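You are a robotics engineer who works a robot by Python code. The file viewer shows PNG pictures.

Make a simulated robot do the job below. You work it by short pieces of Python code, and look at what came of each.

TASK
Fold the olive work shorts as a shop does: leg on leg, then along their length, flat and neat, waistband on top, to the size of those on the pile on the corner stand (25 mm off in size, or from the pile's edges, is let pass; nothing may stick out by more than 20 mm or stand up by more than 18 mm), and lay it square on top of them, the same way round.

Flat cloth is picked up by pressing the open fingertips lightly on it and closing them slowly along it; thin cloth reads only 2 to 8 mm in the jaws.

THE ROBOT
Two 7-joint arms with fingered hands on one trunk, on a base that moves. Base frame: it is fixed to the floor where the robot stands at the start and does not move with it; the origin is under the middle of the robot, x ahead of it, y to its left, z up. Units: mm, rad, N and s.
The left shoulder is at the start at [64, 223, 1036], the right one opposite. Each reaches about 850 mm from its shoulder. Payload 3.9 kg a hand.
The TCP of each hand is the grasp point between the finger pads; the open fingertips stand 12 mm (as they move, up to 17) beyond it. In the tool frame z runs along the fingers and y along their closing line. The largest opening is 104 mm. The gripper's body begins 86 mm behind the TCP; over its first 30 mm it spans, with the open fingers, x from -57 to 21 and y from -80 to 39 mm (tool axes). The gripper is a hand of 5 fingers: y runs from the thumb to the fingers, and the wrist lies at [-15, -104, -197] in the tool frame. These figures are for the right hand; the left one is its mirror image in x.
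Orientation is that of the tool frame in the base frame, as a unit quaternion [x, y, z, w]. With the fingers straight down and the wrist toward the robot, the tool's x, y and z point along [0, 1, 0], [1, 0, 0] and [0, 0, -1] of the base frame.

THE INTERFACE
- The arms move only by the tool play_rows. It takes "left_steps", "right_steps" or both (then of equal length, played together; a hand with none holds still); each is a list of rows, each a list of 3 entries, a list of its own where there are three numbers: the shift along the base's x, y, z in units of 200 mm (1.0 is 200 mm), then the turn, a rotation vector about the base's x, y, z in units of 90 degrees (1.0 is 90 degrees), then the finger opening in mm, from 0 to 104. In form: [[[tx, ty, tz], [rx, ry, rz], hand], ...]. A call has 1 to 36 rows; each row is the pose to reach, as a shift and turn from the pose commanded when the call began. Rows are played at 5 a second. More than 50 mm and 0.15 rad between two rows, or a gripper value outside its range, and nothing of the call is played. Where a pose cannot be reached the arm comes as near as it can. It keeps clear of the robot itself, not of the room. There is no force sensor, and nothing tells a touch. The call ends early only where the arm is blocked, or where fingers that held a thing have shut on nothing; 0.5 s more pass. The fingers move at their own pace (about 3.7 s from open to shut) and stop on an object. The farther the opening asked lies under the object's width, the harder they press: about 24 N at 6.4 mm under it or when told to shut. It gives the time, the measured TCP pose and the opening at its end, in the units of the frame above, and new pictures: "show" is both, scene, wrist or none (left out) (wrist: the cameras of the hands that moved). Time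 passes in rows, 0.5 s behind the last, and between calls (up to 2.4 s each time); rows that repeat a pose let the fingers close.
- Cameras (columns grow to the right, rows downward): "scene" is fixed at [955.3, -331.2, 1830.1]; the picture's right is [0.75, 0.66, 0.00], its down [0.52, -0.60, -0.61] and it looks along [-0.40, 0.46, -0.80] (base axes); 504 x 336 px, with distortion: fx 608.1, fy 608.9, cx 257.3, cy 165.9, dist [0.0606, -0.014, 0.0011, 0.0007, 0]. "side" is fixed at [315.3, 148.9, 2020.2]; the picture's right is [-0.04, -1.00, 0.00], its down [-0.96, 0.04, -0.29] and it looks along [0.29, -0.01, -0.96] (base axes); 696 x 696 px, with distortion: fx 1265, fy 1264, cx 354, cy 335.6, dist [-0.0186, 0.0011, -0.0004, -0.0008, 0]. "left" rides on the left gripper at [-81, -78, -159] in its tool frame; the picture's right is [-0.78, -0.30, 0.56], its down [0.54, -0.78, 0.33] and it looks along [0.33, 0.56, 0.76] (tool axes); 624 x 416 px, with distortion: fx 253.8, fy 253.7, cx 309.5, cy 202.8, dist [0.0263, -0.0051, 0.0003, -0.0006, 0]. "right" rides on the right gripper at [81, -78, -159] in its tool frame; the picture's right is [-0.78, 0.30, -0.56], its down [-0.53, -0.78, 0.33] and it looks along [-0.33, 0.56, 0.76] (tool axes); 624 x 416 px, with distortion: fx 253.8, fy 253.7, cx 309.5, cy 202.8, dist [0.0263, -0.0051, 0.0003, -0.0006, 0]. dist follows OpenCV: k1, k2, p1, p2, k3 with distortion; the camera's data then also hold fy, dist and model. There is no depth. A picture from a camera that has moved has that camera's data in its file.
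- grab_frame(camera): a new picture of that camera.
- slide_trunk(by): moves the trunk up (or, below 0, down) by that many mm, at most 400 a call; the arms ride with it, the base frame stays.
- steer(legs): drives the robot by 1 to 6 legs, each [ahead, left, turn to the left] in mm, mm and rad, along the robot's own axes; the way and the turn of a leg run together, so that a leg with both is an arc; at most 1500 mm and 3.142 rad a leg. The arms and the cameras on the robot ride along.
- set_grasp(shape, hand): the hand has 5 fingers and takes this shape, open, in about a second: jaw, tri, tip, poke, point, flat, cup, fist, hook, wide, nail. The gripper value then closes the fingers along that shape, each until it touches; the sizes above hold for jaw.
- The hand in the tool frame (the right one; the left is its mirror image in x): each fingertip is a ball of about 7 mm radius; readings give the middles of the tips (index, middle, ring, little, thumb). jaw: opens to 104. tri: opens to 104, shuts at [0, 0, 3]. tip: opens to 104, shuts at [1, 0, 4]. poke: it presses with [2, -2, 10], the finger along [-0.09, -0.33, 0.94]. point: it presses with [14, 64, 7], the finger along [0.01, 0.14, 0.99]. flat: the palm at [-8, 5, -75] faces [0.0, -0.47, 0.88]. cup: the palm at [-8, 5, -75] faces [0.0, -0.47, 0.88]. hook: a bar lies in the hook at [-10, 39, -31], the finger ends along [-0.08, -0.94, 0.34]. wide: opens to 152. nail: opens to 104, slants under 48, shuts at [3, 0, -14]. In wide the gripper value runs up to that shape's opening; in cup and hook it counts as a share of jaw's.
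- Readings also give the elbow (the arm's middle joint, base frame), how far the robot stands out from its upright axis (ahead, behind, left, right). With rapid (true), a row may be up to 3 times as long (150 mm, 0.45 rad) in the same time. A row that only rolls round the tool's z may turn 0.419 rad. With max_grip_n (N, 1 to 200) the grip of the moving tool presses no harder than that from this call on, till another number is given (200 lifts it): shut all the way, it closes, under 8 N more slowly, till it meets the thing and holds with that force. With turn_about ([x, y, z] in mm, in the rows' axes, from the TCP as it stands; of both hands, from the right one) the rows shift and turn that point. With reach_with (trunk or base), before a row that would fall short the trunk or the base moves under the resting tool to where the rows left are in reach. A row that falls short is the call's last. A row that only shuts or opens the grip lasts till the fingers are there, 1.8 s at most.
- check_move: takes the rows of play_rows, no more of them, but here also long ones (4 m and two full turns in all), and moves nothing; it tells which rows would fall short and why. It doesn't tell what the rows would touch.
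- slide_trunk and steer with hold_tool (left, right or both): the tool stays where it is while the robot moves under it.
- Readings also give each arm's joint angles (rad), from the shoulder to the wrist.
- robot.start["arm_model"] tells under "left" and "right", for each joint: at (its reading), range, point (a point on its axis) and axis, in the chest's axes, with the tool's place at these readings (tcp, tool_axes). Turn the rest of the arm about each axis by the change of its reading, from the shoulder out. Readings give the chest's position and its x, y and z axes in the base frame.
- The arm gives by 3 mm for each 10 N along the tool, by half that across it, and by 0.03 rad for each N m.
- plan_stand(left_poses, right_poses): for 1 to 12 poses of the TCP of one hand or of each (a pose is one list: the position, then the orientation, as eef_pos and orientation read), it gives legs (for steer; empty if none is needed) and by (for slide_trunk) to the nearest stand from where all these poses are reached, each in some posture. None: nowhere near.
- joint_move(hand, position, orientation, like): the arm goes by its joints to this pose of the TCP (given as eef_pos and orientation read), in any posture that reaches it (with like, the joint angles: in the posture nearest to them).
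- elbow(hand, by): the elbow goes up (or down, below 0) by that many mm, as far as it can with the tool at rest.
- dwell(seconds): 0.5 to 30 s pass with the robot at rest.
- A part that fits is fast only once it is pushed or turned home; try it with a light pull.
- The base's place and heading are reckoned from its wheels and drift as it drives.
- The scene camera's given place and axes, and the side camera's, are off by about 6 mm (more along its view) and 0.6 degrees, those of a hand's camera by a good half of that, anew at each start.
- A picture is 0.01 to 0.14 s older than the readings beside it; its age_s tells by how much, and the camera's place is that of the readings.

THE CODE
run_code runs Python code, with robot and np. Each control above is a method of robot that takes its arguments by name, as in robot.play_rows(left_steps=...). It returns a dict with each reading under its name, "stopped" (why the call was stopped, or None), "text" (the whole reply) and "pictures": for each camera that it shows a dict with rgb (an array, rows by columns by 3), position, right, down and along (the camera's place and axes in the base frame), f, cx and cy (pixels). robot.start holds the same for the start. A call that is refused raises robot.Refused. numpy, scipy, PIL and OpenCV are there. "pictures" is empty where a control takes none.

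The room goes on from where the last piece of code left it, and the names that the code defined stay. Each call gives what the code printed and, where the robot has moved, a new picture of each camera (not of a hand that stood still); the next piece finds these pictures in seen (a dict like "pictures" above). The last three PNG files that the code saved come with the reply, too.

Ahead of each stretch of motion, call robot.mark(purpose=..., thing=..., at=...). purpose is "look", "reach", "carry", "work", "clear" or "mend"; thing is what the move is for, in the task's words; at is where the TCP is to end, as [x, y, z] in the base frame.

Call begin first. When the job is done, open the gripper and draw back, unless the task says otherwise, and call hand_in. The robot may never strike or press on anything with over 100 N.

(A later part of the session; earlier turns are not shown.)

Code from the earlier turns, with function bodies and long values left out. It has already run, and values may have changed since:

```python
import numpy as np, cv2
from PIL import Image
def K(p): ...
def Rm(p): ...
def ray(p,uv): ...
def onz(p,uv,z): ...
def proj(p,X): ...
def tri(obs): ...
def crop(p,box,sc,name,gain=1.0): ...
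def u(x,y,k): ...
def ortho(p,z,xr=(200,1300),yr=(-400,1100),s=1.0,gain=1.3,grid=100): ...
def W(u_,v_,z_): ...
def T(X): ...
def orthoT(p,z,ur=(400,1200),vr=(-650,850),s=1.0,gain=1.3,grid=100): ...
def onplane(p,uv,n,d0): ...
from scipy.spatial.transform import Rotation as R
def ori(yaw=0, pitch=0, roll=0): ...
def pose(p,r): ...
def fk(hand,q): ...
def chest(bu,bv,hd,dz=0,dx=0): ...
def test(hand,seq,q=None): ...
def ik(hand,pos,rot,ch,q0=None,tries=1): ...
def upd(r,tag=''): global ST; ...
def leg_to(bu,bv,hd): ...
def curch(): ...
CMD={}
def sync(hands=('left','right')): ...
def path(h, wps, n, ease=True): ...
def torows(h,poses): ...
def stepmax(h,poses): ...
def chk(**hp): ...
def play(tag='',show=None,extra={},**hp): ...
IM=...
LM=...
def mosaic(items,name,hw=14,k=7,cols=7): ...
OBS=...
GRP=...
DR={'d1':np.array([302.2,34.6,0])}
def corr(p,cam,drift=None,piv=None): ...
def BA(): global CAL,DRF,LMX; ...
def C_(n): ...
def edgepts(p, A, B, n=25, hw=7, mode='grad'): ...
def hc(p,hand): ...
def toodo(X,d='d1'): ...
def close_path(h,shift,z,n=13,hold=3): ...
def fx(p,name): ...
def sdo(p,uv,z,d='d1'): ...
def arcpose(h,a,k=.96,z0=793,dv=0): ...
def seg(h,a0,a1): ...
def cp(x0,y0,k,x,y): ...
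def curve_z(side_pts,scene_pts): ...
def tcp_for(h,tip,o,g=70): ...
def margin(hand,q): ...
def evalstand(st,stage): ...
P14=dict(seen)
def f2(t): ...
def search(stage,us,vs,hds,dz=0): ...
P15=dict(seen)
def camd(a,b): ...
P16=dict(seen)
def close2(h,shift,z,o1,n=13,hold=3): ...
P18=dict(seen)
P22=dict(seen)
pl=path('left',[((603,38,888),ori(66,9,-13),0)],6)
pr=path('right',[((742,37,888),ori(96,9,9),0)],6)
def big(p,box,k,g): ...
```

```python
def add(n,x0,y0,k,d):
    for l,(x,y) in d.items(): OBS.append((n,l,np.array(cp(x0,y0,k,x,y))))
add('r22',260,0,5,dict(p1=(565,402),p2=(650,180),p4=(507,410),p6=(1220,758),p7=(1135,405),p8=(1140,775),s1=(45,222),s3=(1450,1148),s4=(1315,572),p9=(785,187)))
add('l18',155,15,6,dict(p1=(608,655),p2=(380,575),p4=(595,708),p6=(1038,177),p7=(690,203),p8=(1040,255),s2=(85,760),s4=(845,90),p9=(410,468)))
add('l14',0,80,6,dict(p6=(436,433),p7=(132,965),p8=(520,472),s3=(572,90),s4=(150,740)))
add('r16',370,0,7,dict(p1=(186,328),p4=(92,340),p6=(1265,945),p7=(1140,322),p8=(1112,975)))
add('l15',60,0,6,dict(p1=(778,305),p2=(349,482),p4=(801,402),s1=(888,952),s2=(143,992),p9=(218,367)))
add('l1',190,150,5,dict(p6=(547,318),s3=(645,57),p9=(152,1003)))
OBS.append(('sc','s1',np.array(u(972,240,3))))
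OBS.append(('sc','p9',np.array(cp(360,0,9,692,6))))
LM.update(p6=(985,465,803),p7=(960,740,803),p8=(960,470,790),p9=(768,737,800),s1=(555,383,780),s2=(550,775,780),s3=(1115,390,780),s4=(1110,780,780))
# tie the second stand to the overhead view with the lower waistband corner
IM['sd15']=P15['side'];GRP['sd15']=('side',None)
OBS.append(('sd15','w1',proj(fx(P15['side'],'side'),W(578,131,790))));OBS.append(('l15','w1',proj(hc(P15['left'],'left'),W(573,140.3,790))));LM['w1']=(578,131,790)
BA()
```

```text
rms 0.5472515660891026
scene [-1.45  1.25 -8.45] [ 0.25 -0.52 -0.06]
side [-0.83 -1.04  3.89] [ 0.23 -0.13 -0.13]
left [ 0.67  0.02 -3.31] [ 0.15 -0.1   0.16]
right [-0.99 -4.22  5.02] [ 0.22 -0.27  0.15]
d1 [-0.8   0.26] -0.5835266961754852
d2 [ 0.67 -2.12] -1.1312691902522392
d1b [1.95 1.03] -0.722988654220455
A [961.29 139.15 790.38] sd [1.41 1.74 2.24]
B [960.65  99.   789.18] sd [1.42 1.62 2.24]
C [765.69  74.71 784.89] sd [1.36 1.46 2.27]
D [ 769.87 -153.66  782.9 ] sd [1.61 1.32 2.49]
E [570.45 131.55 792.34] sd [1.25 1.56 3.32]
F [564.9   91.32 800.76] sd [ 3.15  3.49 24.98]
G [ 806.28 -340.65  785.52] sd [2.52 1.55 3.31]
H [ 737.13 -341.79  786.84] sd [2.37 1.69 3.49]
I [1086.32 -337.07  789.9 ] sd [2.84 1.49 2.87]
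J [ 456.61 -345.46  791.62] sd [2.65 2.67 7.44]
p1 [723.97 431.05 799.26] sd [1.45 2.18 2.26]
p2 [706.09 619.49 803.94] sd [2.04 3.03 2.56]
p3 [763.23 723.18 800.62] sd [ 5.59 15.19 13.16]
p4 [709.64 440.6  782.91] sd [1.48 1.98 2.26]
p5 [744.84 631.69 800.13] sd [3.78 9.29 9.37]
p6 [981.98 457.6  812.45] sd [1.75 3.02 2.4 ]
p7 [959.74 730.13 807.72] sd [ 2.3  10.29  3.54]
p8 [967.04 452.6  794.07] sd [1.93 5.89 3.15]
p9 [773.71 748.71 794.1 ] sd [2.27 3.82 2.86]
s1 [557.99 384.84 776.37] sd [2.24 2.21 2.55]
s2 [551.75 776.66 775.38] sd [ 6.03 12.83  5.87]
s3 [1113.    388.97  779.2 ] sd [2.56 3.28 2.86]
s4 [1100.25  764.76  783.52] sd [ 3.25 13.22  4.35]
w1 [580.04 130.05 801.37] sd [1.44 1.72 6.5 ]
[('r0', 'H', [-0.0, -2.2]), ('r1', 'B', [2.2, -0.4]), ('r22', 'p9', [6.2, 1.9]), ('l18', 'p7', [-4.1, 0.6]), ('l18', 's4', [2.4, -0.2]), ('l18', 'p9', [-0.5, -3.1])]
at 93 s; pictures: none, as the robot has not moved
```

```python
pl=path('left',[((603,-55,975),ori(63,17,-12),0,.55),((603,-136,1040),ori(60,24,-12),0,1)],13)
pr=path('right',[((743,-55,975),ori(93,17,4),0,.55),((744,-136,1040),ori(90,24,0),0,1)],13)
print([camd(a,b) for a,b in zip(pl,pr)])
c=chk(left=pl,right=pr)
if 'every row is in reach' in c['text']: r=play('apex2',left=pl,right=pr)
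```

```text
[98, 97, 96, 95, 95, 94, 93, 93, 92, 92, 92, 92, 92]
{'left': (np.float64(22.8), 0.029), 'right': (np.float64(22.7), 0.034)}
every row is in reach
left fingertips at the last pose, as now bent (base frame): [[616.0, 127.0, 1042.0], [598.0, 126.0, 1038.0], [581.0, 125.0, 1036.0], [563.0, 126.0, 1045.0], [609.0, 116.0, 1041.0]]
right fingertips at the last pose, as now bent (base frame): [[725.0, 182.0, 1040.0], [743.0, 185.0, 1040.0], [759.0, 188.0, 1042.0], [775.0, 191.0, 1054.0], [735.0, 171.0, 1038.0]]
apex2 stopped: None t 96.5 base [ 222.61 -321.73] hd 43.5
   left [ 603.34 -135.69 1040.4 ] open 4.3 q [2.47, -0.127, -1.574, 1.894, 1.271, -1.808, 2.271] elbow [ 335.    5. 1248.]
   right [ 744.22 -135.7  1040.5 ] open 2.1 q [1.513, 1.18, -0.777, 1.944, 1.758, -1.072, -0.052] elbow [ 726. -564. 1018.]
    left meas-cmd [0.34 0.31 0.4 ] rot 0.003 tips [[-7.7, 10.8, 4.6], [11.0, 7.5, 2.5], [27.1, 2.2, 0.7], [43.9, 6.3, -12.1], [-1.8, -0.2, -1.2]]
    right meas-cmd [0.22 0.3  0.5 ] rot 0.008 tips [[6.8, 10.8, 5.2], [-11.3, 7.2, 3.4], [-27.5, 3.8, -0.3], [-42.9, 6.4, -12.2], [2.2, -3.0, 1.2]]
at 97 s; pictures: scene, right, left, side
```

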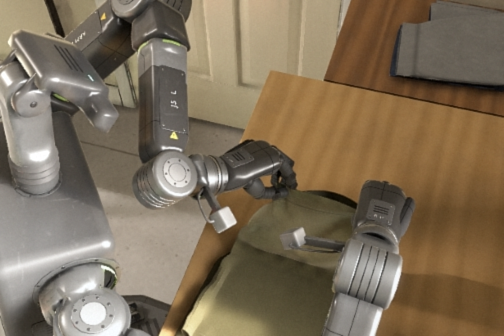

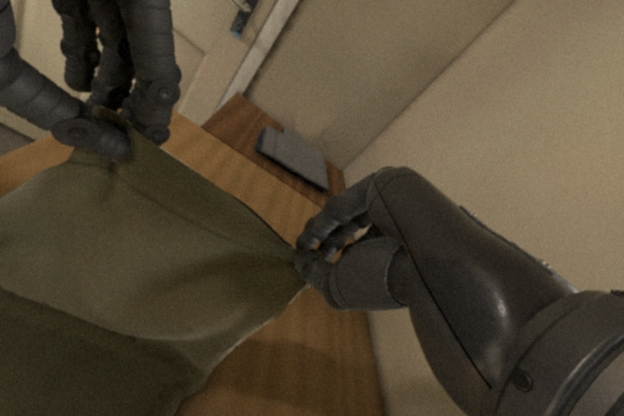

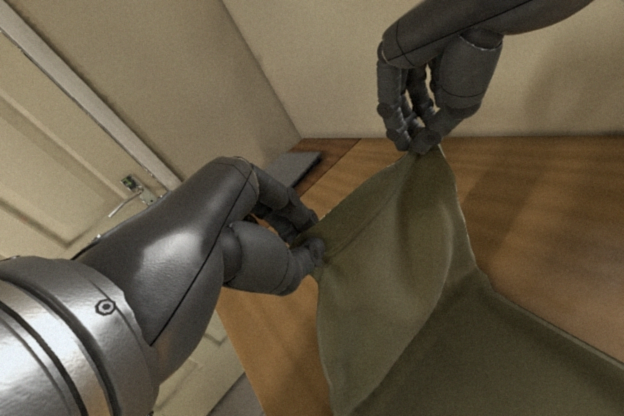

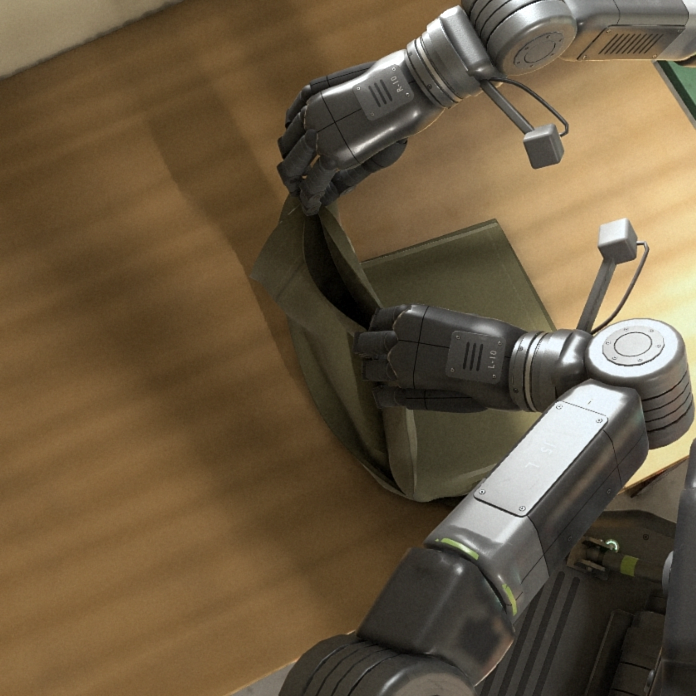

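```python
P24=dict(seen)
crop(P24['side'],(220,160,500,520),4,'a.png',2.4)
crop(P24['scene'],(170,130,420,336),6,'b.png',1.9)
crop(P24['right'],(0,40,400,416),3,'c.png',2.4)
```

```text
at 97 s; pictures: a.png, b.png, c.png
```

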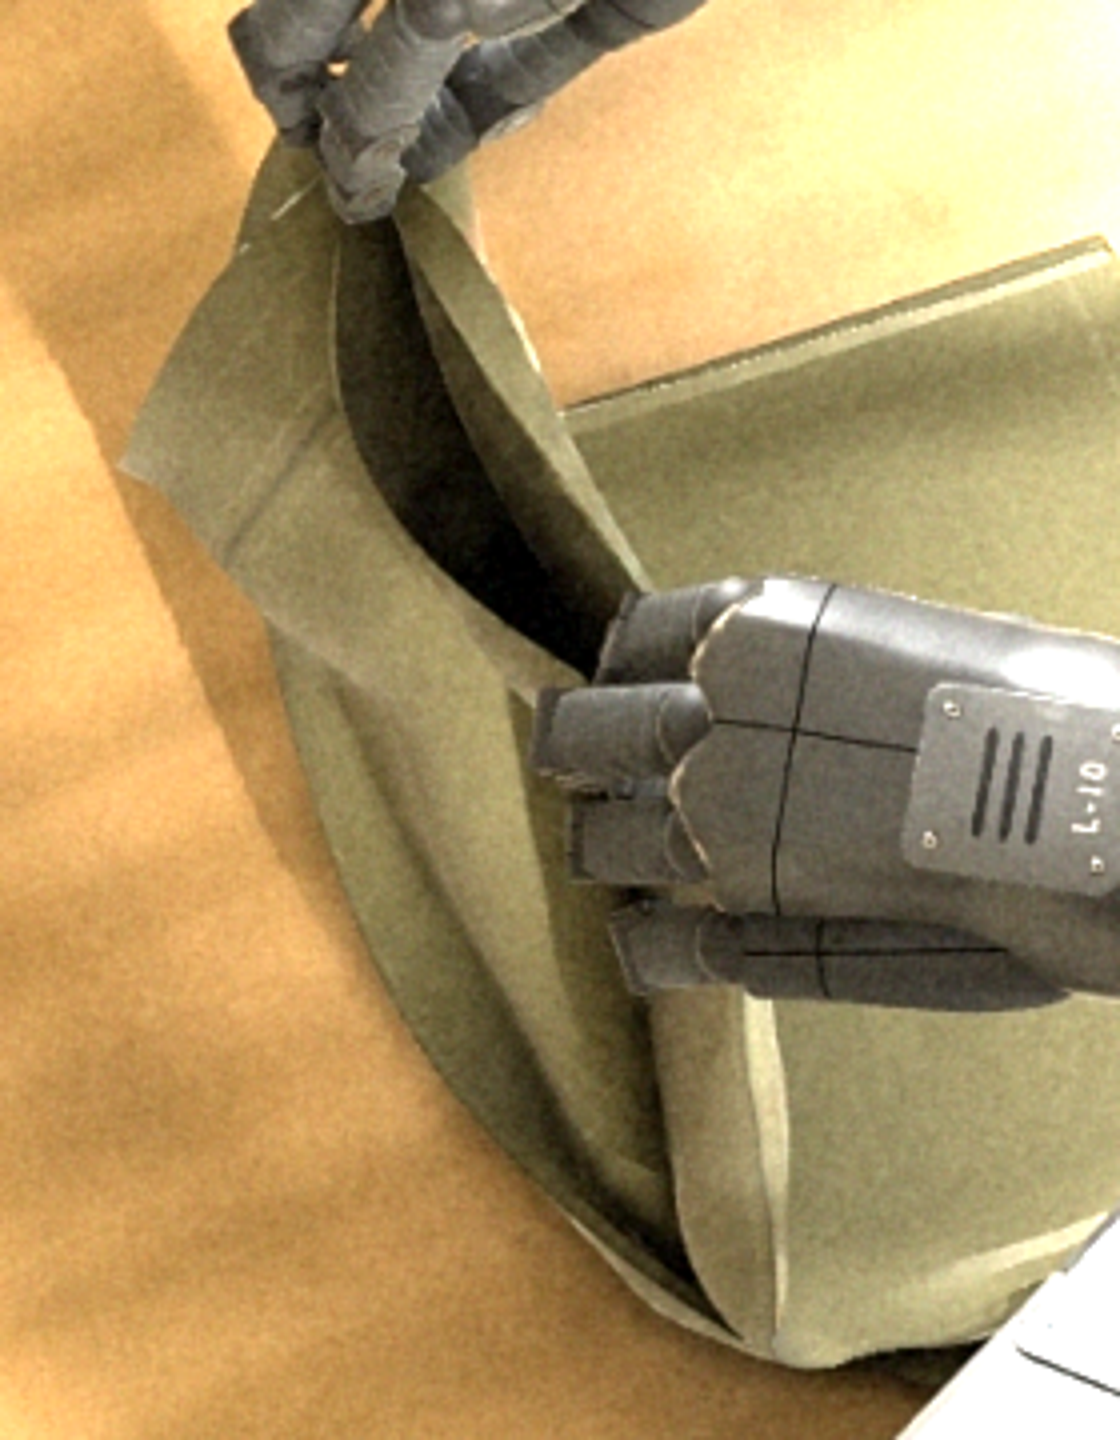

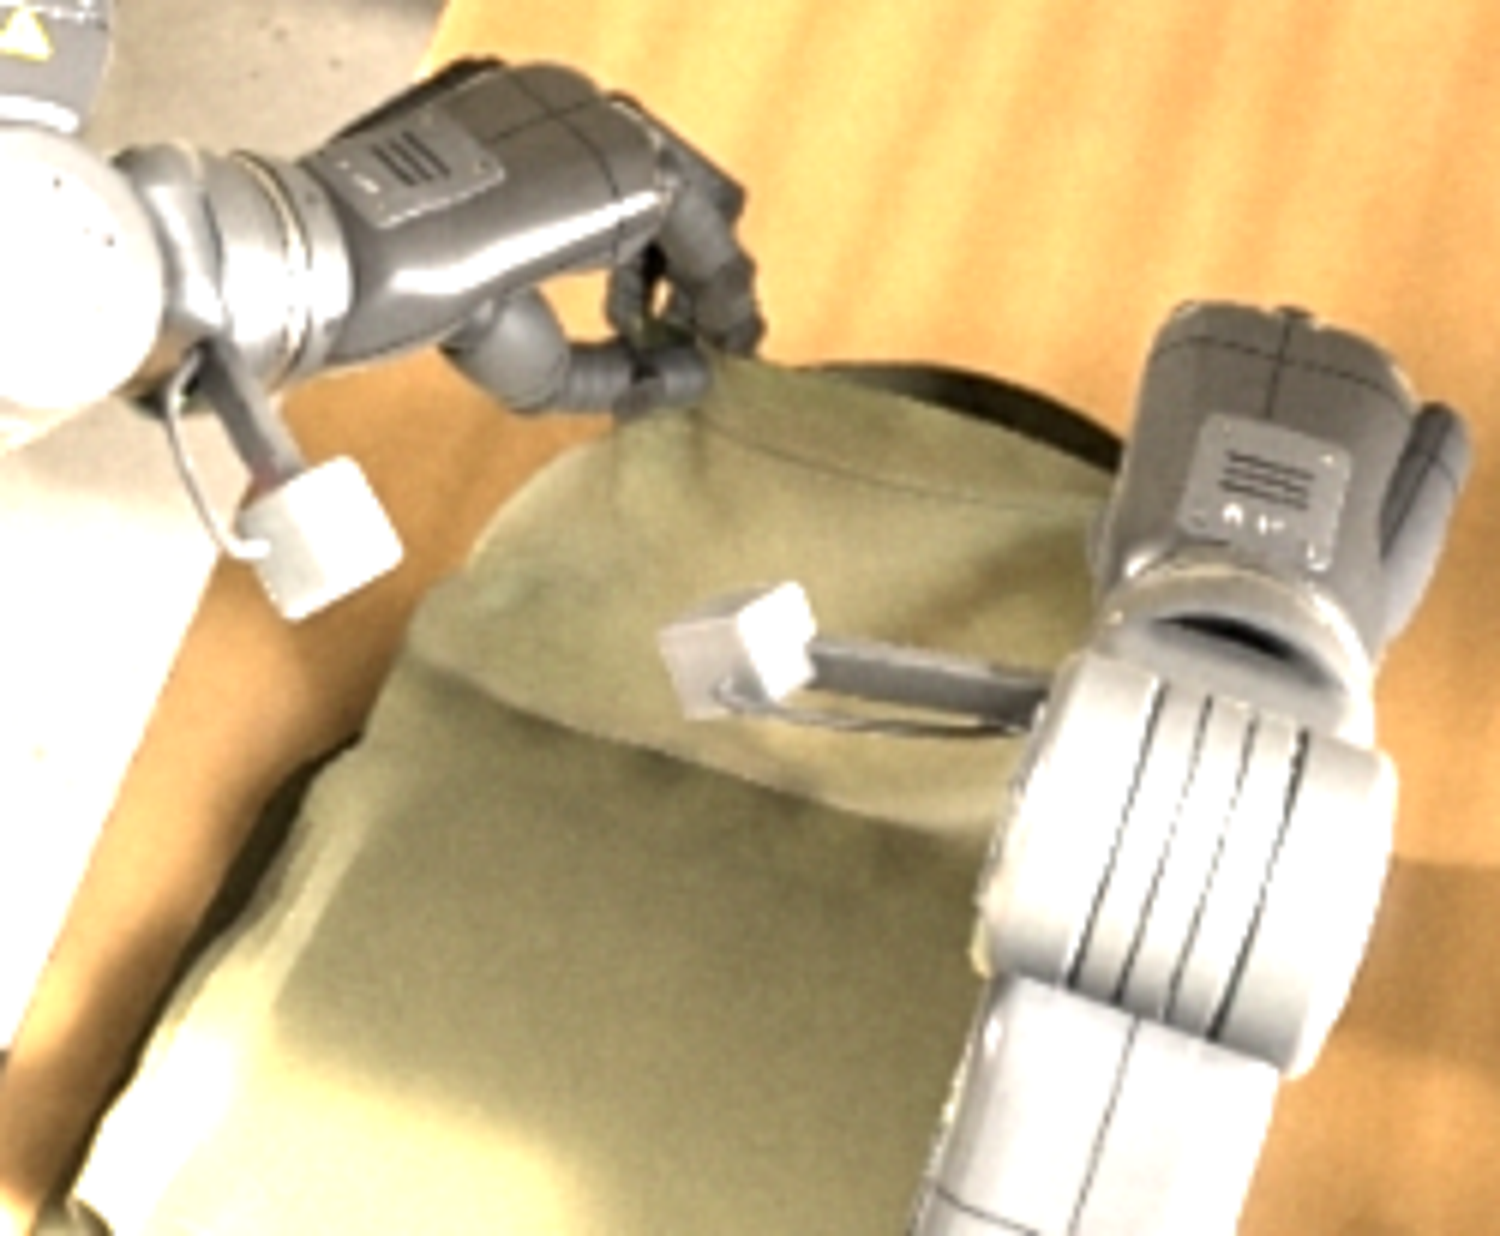

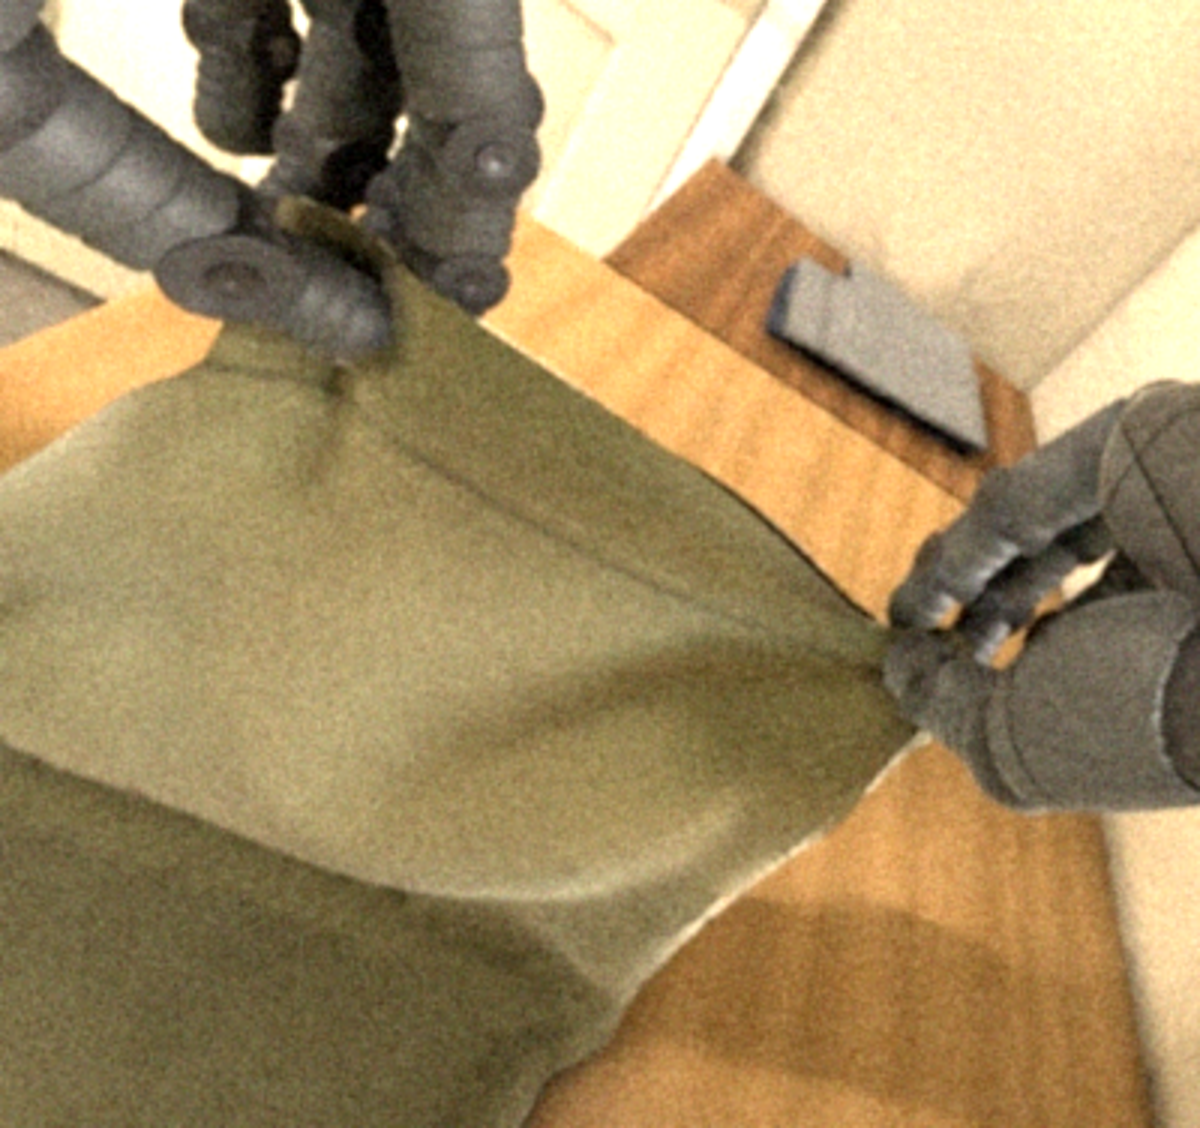

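```python
stage=[('left',(603,-136,1040),(60,24,-12)),('right',(744,-136,1040),(90,24,0)),
       ('left',(603,-260,945),(55,27,-12)),('right',(744,-260,945),(88,28,0)),
       ('left',(603,-385,822),(50,25,-12)),('right',(744,-385,822),(85,30,0))]
sb=search(stage,(130,150,170,200),(-580,-620,-660,-700,-740),(35,42,48,55))
print(robot.plan_stand(left_poses=[pose(p,ori(*o)) for h,p,o in stage if h=='left'],right_poses=[pose(p,ori(*o)) for h,p,o in stage if h=='right'])['text'])
```

```text
0.33 (170, -660, 48) [[1.9, 0.3, -1.4, 1.5, 0.7, -1.4, 1.4], [1.8, 0.2, -0.9, 0.7, 1.4, -1.0, -0.4], [1.8, 0.2, -1.5, 1.8, 0.5, -1.5, 1.7], [1.5, 0.8, -1.0, 1.5, 1.4, -0.8, -0.1], [1.6, 0.0, -1.7, 1.9, 0.3, -1.7, 1.9], [1.3, 1.2, -1.3, 1.8, 1.5, -0.3, -0.2]]
0.33 (170, -700, 55) [[1.9, 0.2, -1.3, 1.3, 0.7, -1.3, 1.2], [1.8, 0.3, -0.9, 0.7, 1.4, -1.0, -0.4], [1.7, 0.1, -1.4, 1.7, 0.4, -1.4, 1.5], [1.5, 0.9, -1.0, 1.5, 1.4, -0.7, -0.1], [1.4, -0.0, -1.6, 1.8, 0.2, -1.5, 1.7], [1.5, 1.3, -1.5, 1.8, 1.3, -0.2, 0.1]]
0.29 (170, -660, 55) [[1.9, 0.2, -1.4, 1.4, 0.7, -1.3, 1.3], [1.7, 0.5, -0.9, 1.0, 1.4, -1.0, -0.3], [1.8, 0.1, -1.5, 1.7, 0.5, -1.5, 1.7], [1.5, 1.0, -1.0, 1.6, 1.5, -0.7, -0.0], [1.5, -0.1, -1.6, 1.8, 0.2, -1.6, 1.7], [1.3, 1.4, -1.4, 1.9, 1.6, -0.2, -0.1]]
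0.28 (150, -620, 42) [[2.0, 0.4, -1.5, 1.6, 0.7, -1.5, 1.5], [1.8, 0.2, -0.9, 0.6, 1.5, -1.0, -0.5], [2.0, 0.2, -1.7, 1.9, 0.6, -1.6, 1.9], [1.4, 0.7, -0.9, 1.4, 1.5, -0.8, -0.3], [1.7, -0.1, -1.8, 1.8, 0.4, -1.7, 2.1], [1.0, 1.1, -0.9, 1.7, 1.6, -0.5, -0.4]]
0.27 (170, -620, 48) [[2.0, 0.3, -1.4, 1.6, 0.7, -1.5, 1.5], [1.7, 0.4, -0.9, 1.0, 1.4, -1.0, -0.3], [1.9, 0.2, -1.6, 1.9, 0.6, -1.6, 1.9], [1.4, 0.9, -1.0, 1.6, 1.5, -0.8, -0.1], [1.6, -0.1, -1.8, 1.8, 0.3, -1.7, 2.0], [1.1, 1.3, -1.1, 1.9, 1.7, -0.3, -0.3]]
legs: [[-150.0, -75.0, 0.0]]
by: 0.0
at 99 s; pictures: scene, side
```

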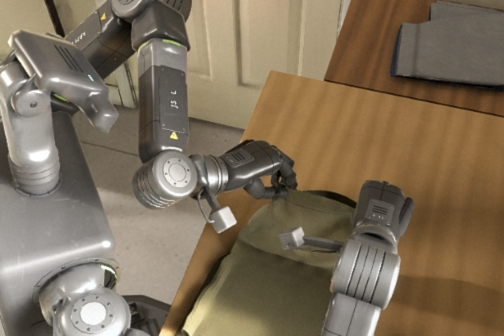

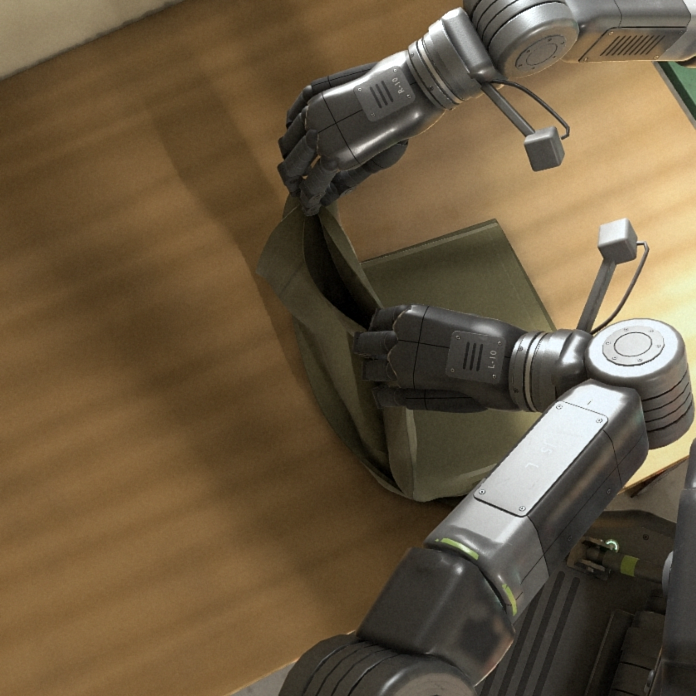

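```python
print([(round(e,1),np.round(q,1).tolist()) for e,m,q,el in evalstand((148,-645,48),stage)])
robot.mark(purpose='work',thing='fold the olive work shorts along their length, waistband on top',at=W(744,-385,820).round().tolist())
lg=leg_to(148,-645,48);print(lg)
r=upd(robot.steer(legs=[lg],hold_tool='both'),'side2')
for h in CMD: print(h,T(np.array(r[h+'_eef_pos'])-CMD[h]['p']),(R.from_quat(r[h+'_orientation'])*CMD[h]['r'].inv()).magnitude())
```

```text
[(np.float64(0.0), [1.9, 0.3, -1.4, 1.4, 0.7, -1.4, 1.4]), (np.float64(0.0), [1.8, 0.3, -0.9, 0.7, 1.4, -1.0, -0.5]), (np.float64(0.0), [1.8, 0.2, -1.5, 1.7, 0.5, -1.5, 1.7]), (np.float64(0.0), [1.4, 0.8, -0.9, 1.5, 1.5, -0.8, -0.2]), (np.float64(0.0), [1.5, -0.1, -1.7, 1.8, 0.2, -1.7, 1.9]), (np.float64(0.1), [1.0, 1.2, -1.0, 1.8, 1.7, -0.4, -0.4])]
[-283.6854044914095, -172.18821621924803, 0.07865574442793988]
side2 stopped: None t 106.5 base [ 148.7  -642.03] hd 48.5
   left [ 597.55 -125.2  1039.9 ] open 0.0 q [2.239, 0.255, -1.829, 1.45, 0.979, -1.168, 1.634] elbow [ 165. -189. 1181.]
   right [ 739.2 -122.7 1040. ] open 2.0 q [1.808, 0.264, -0.923, 0.656, 1.504, -1.023, -0.478] elbow [ 623. -548. 1065.]
left [-5.45 10.8  -0.1 ] 0.015059336962580177
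right [-4.8 13.3  0. ] 0.01696289774795894
at 107 s; pictures: scene, right, left, side
```

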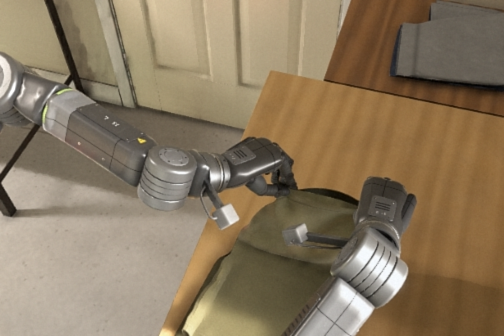

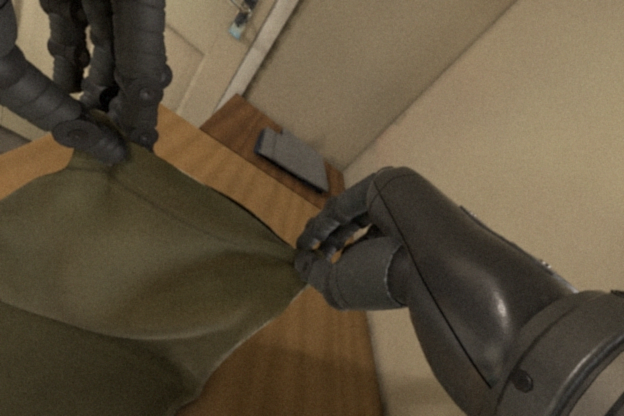

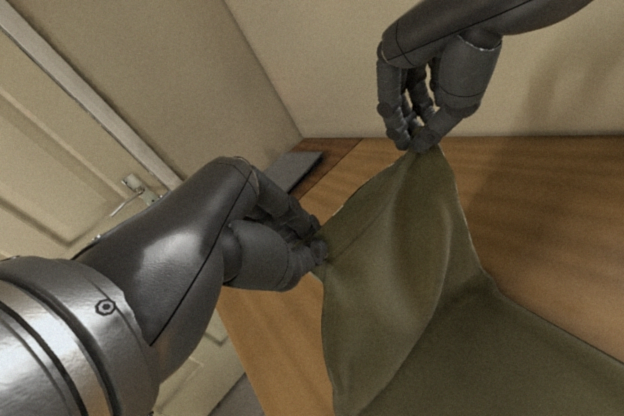

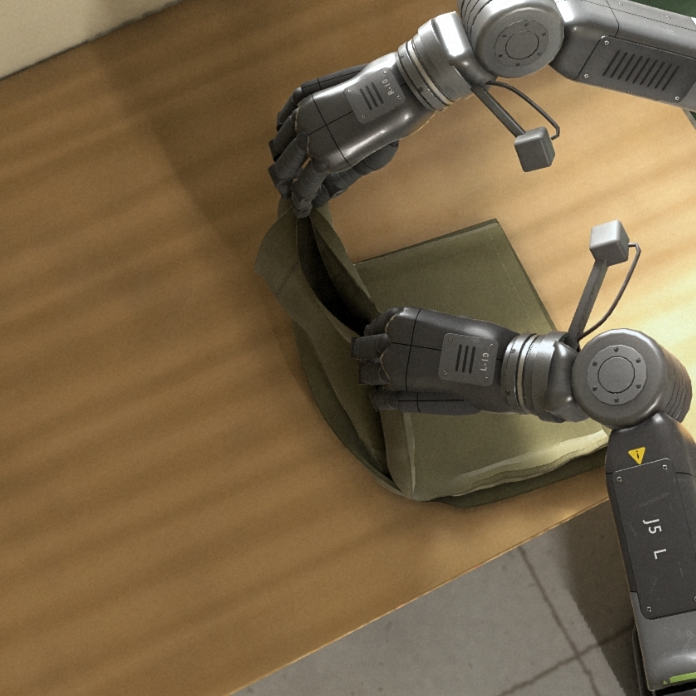

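```python
P25=dict(seen)
sdc=fx(P25['side'],'side')
for nm,a,b,z in(('R',(377,95),(371,96),1120),('L',(470,353),(466,358),1130)):
    print(nm,T(onz(sdc,b,z)-onz(sdc,a,z)))
sync()
pl=path('left',[((601,-185,998),ori(58,26,-12),0,.27),((604,-280,908),ori(54,27,-12),0,.7),((606,-345,848),ori(52,27,-12),0,1)],15)
pr=path('right',[((742,-183,998),ori(90,26,0),0,.27),((745,-277,908),ori(88,29,0),0,.7),((747,-342,848),ori(87,31,0),0,1)],15)
print([camd(a,b) for a,b in zip(pl,pr)])
c=chk(left=pl,right=pr)
if 'every row is in reach' in c['text']: r=play('lay2a',left=pl,right=pr)
```

```text
R [1.28 4.64 0.  ]
L [-2.1   4.38  0.  ]
[94, 95, 96, 98, 100, 101, 102, 104, 105, 106, 107, 108, 108, 109, 109]
{'left': (np.float64(26.7), 0.015), 'right': (np.float64(26.5), 0.013)}
every row is in reach
left fingertips at the last pose, as now bent (base frame): [[705.0, -65.0, 849.0], [686.0, -66.0, 845.0], [669.0, -65.0, 843.0], [652.0, -63.0, 852.0], [697.0, -75.0, 847.0]]
right fingertips at the last pose, as now bent (base frame): [[811.0, -7.0, 849.0], [829.0, -5.0, 849.0], [845.0, -3.0, 850.0], [862.0, -1.0, 861.0], [820.0, -18.0, 845.0]]
lay2a stopped: None t 110.5 base [ 148.74 -641.94] hd 48.5
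   left [ 606.07 -345.76  848.7 ] open 0.0 q [1.855, -0.059, -1.864, 1.772, 0.482, -1.538, 2.108] elbow [ 267. -229. 1063.]
   right [ 744.56 -343.73  847.7 ] open 1.1 q [1.021, 1.061, -0.805, 1.702, 1.581, -0.55, -0.36] elbow [ 658. -823.  931.]
    left meas-cmd [ 0.07 -0.76  0.7 ] rot 0.004 tips [[-6.9, 10.7, 5.3], [9.9, -2.3, 0.6], [27.0, -0.2, 0.2], [41.1, 1.7, -12.5], [-6.0, 0.9, 0.4]]
    right meas-cmd [-2.44 -1.73 -0.3 ] rot 0.004 tips [[6.8, 10.8, 5.2], [-12.7, 10.3, 4.3], [-27.0, 3.6, -0.4], [-42.7, 4.9, -11.8], [-2.2, 4.6, -0.9]]
at 111 s; pictures: scene, right, left, side
```

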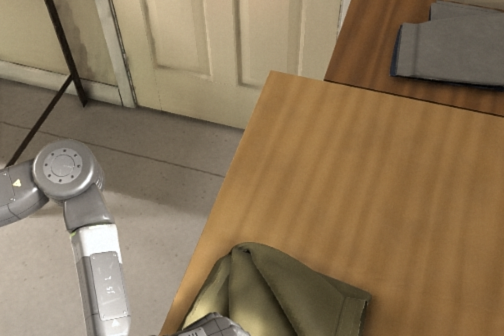

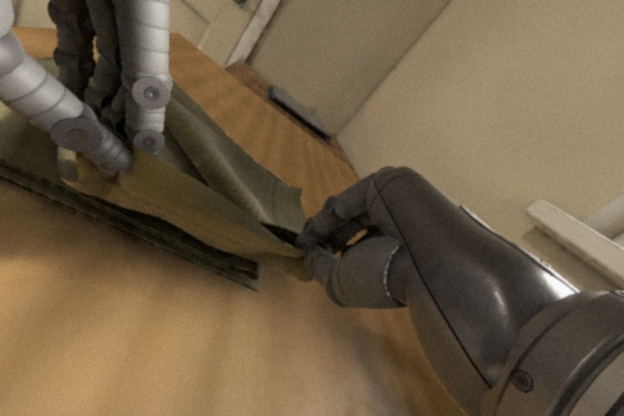

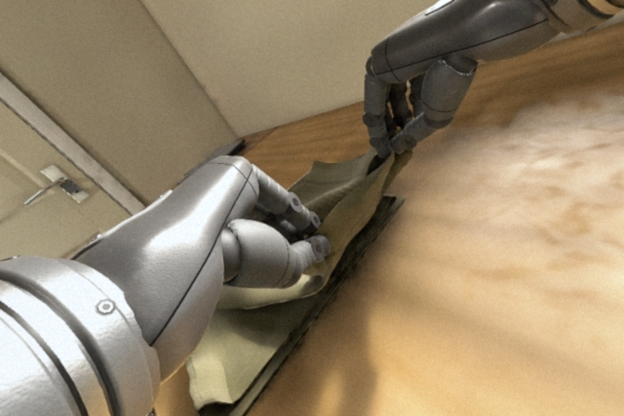

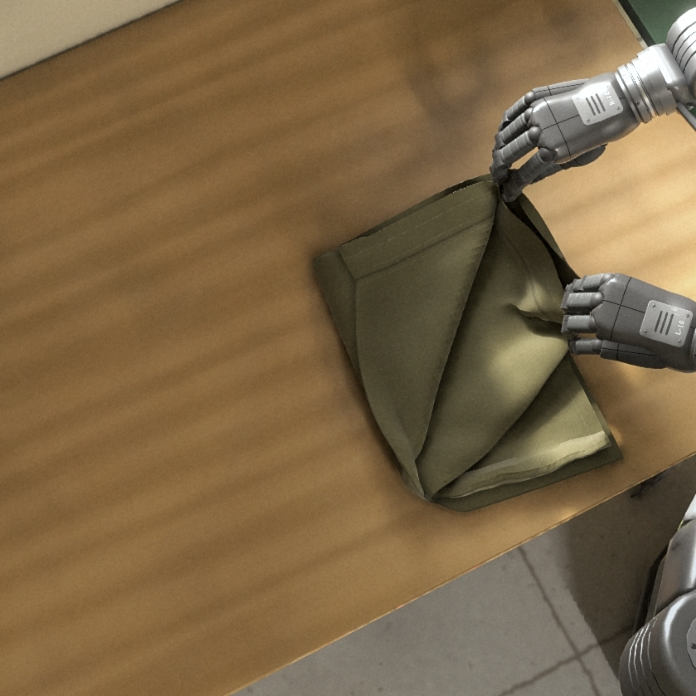

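```python
P26=dict(seen)
Image.fromarray(orthoT(fx(P26['side'],'side'),800,(420,820),(-500,-80),3,1.7,50)).save('a.png')
crop(P26['scene'],(160,220,400,336),6,'b.png',1.8)
crop(P26['left'],(170,120,440,416),4,'c.png',1.5)
```

```text
at 111 s; pictures: a.png, b.png, c.png
```

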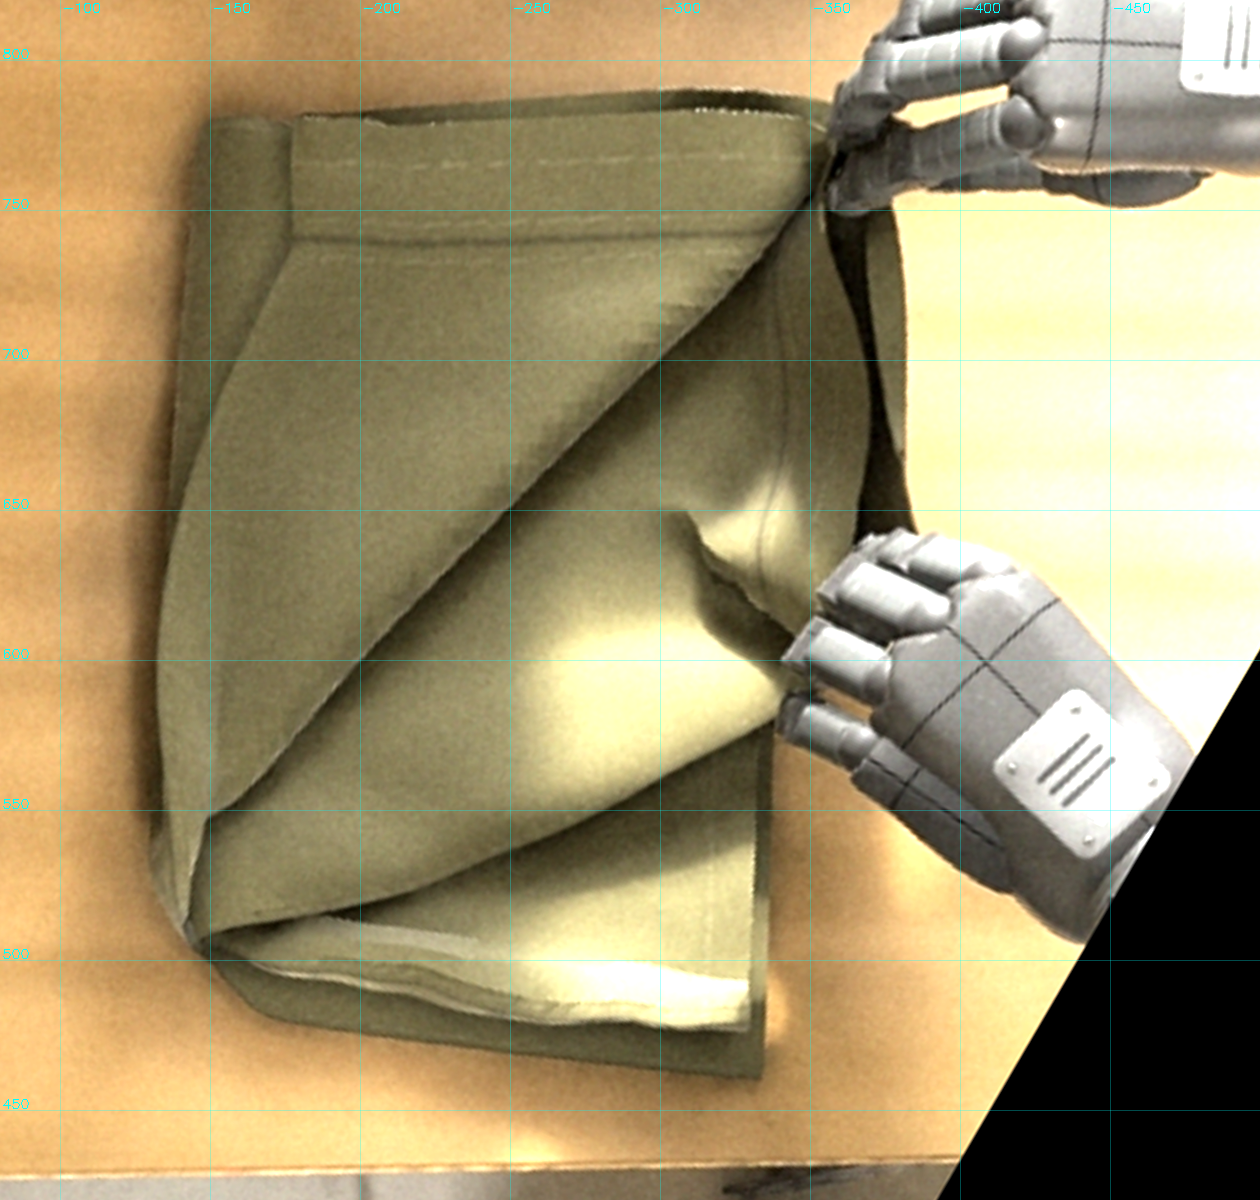

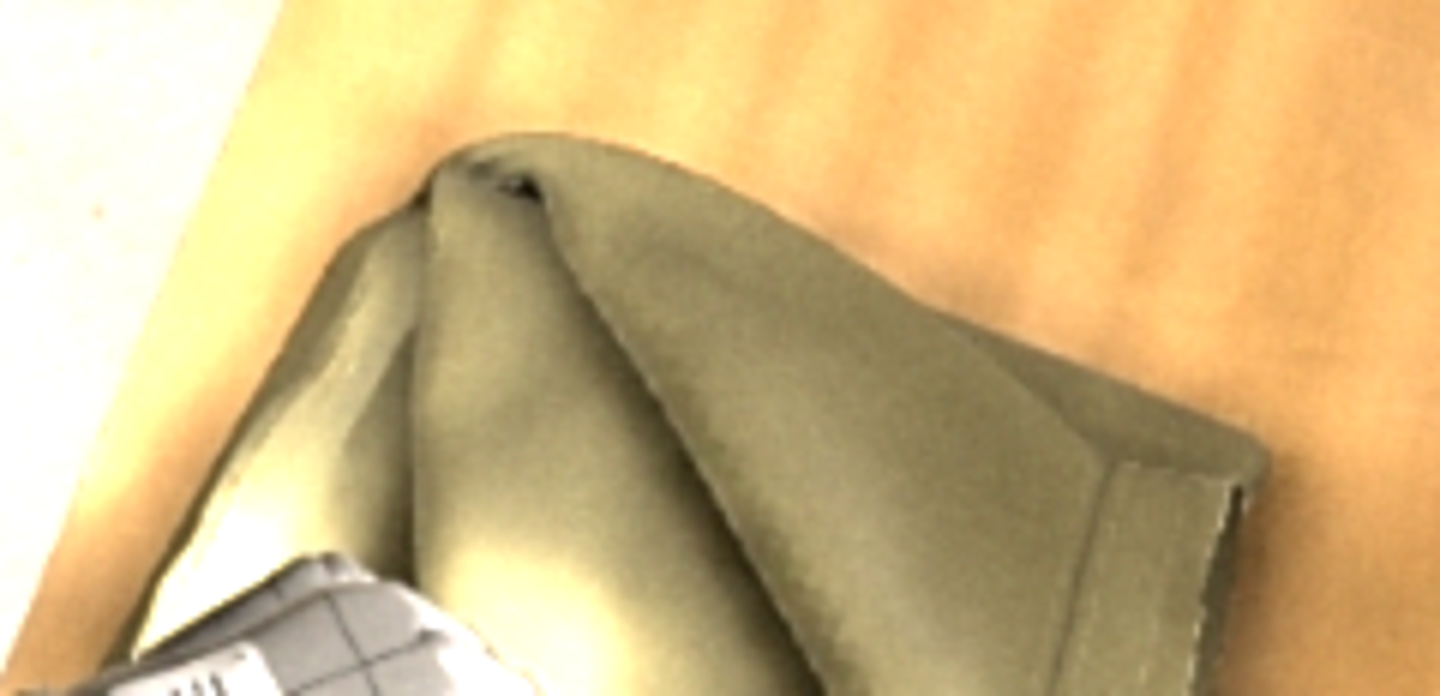

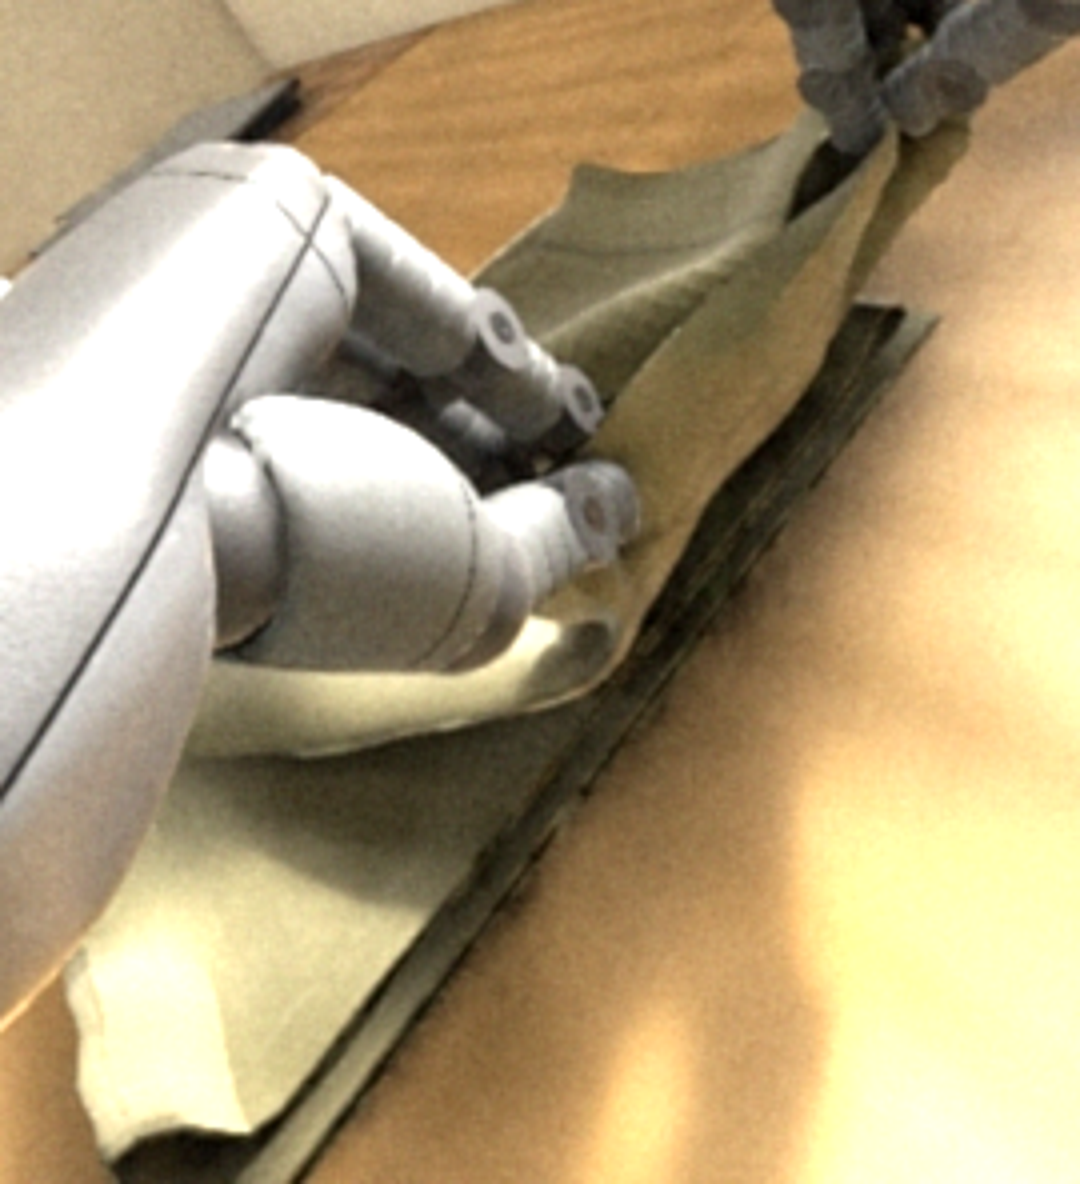

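```python
pl=path('left',[((600,-385,813),ori(52,27,-12),0)],7)
pr=path('right',[((747,-378,812),ori(87,31,0),0)],7)
c=chk(left=pl,right=pr)
if 'every row is in reach' in c['text']: r=play('lay2b',left=pl,right=pr)
```

```text
{'left': (np.float64(9.8), 0.0), 'right': (np.float64(9.3), 0.0)}
every row is in reach
left fingertips at the last pose, as now bent (base frame): [[715.0, -103.0, 814.0], [695.0, -111.0, 810.0], [680.0, -104.0, 808.0], [663.0, -102.0, 817.0], [711.0, -114.0, 814.0]]
right fingertips at the last pose, as now bent (base frame): [[825.0, -40.0, 813.0], [844.0, -35.0, 813.0], [860.0, -37.0, 813.0], [877.0, -35.0, 825.0], [837.0, -45.0, 815.0]]
lay2b stopped: None t 112.4 base [ 148.74 -641.94] hd 48.5
   left [ 601.66 -386.06  813.7 ] open 0.0 q [1.604, -0.112, -1.768, 1.752, 0.274, -1.682, 1.997] elbow [ 276. -245.  984.]
   right [ 742.29 -379.41  811.8 ] open 1.1 q [0.864, 1.147, -0.764, 1.742, 1.728, -0.457, -0.529] elbow [ 647. -858.  931.]
    left meas-cmd [ 1.66 -1.06  0.7 ] rot 0.005 tips [[-8.3, 12.1, 5.8], [10.0, -1.9, 0.9], [27.0, -0.2, 0.2], [41.1, 1.7, -12.5], [-6.0, 0.9, 0.4]]
    right meas-cmd [-4.71 -1.41 -0.2 ] rot 0.007 tips [[6.8, 10.8, 5.2], [-12.7, 10.3, 4.3], [-27.0, 3.6, -0.4], [-42.7, 4.9, -11.8], [-2.2, 4.6, -0.9]]
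at 113 s; pictures: scene, right, left, side
```

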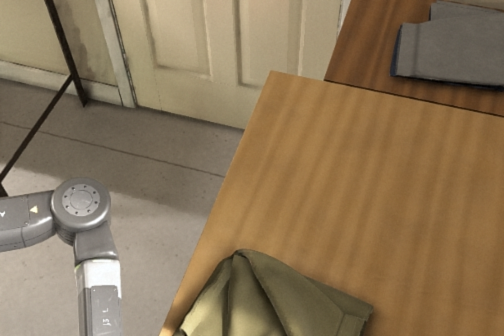

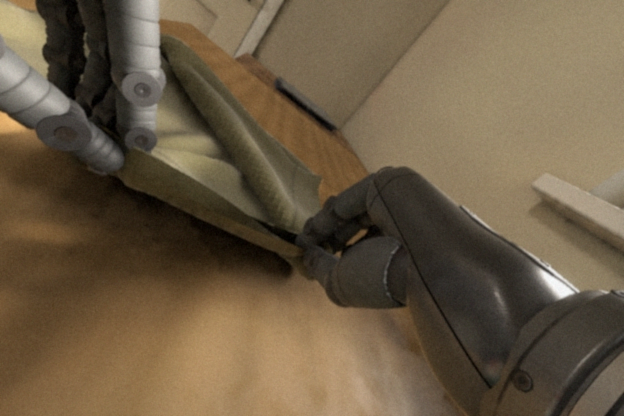

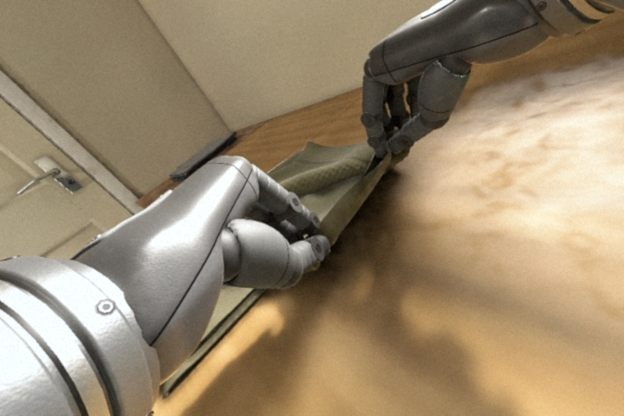

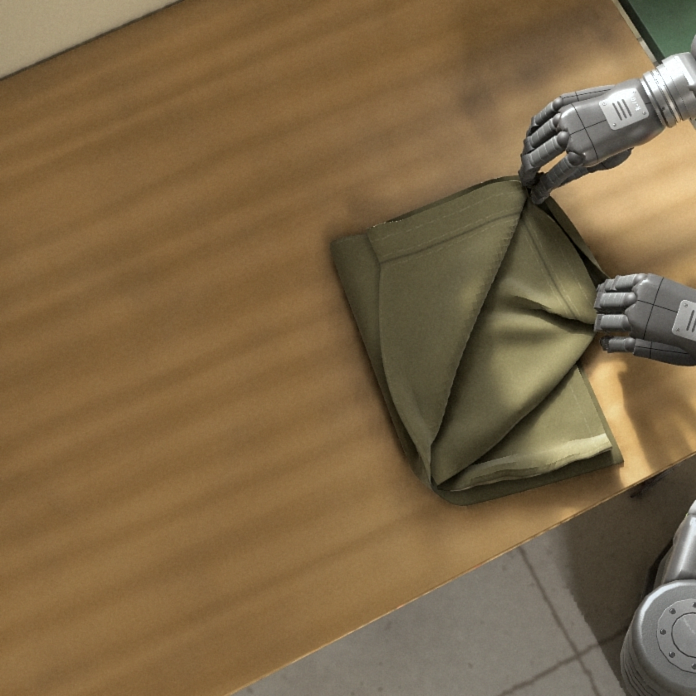

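```python
P27=dict(seen)
Image.fromarray(orthoT(fx(P27['side'],'side'),800,(420,820),(-500,-80),3,1.6,50)).save('a.png')
```

```text
at 113 s; pictures: a.png
```

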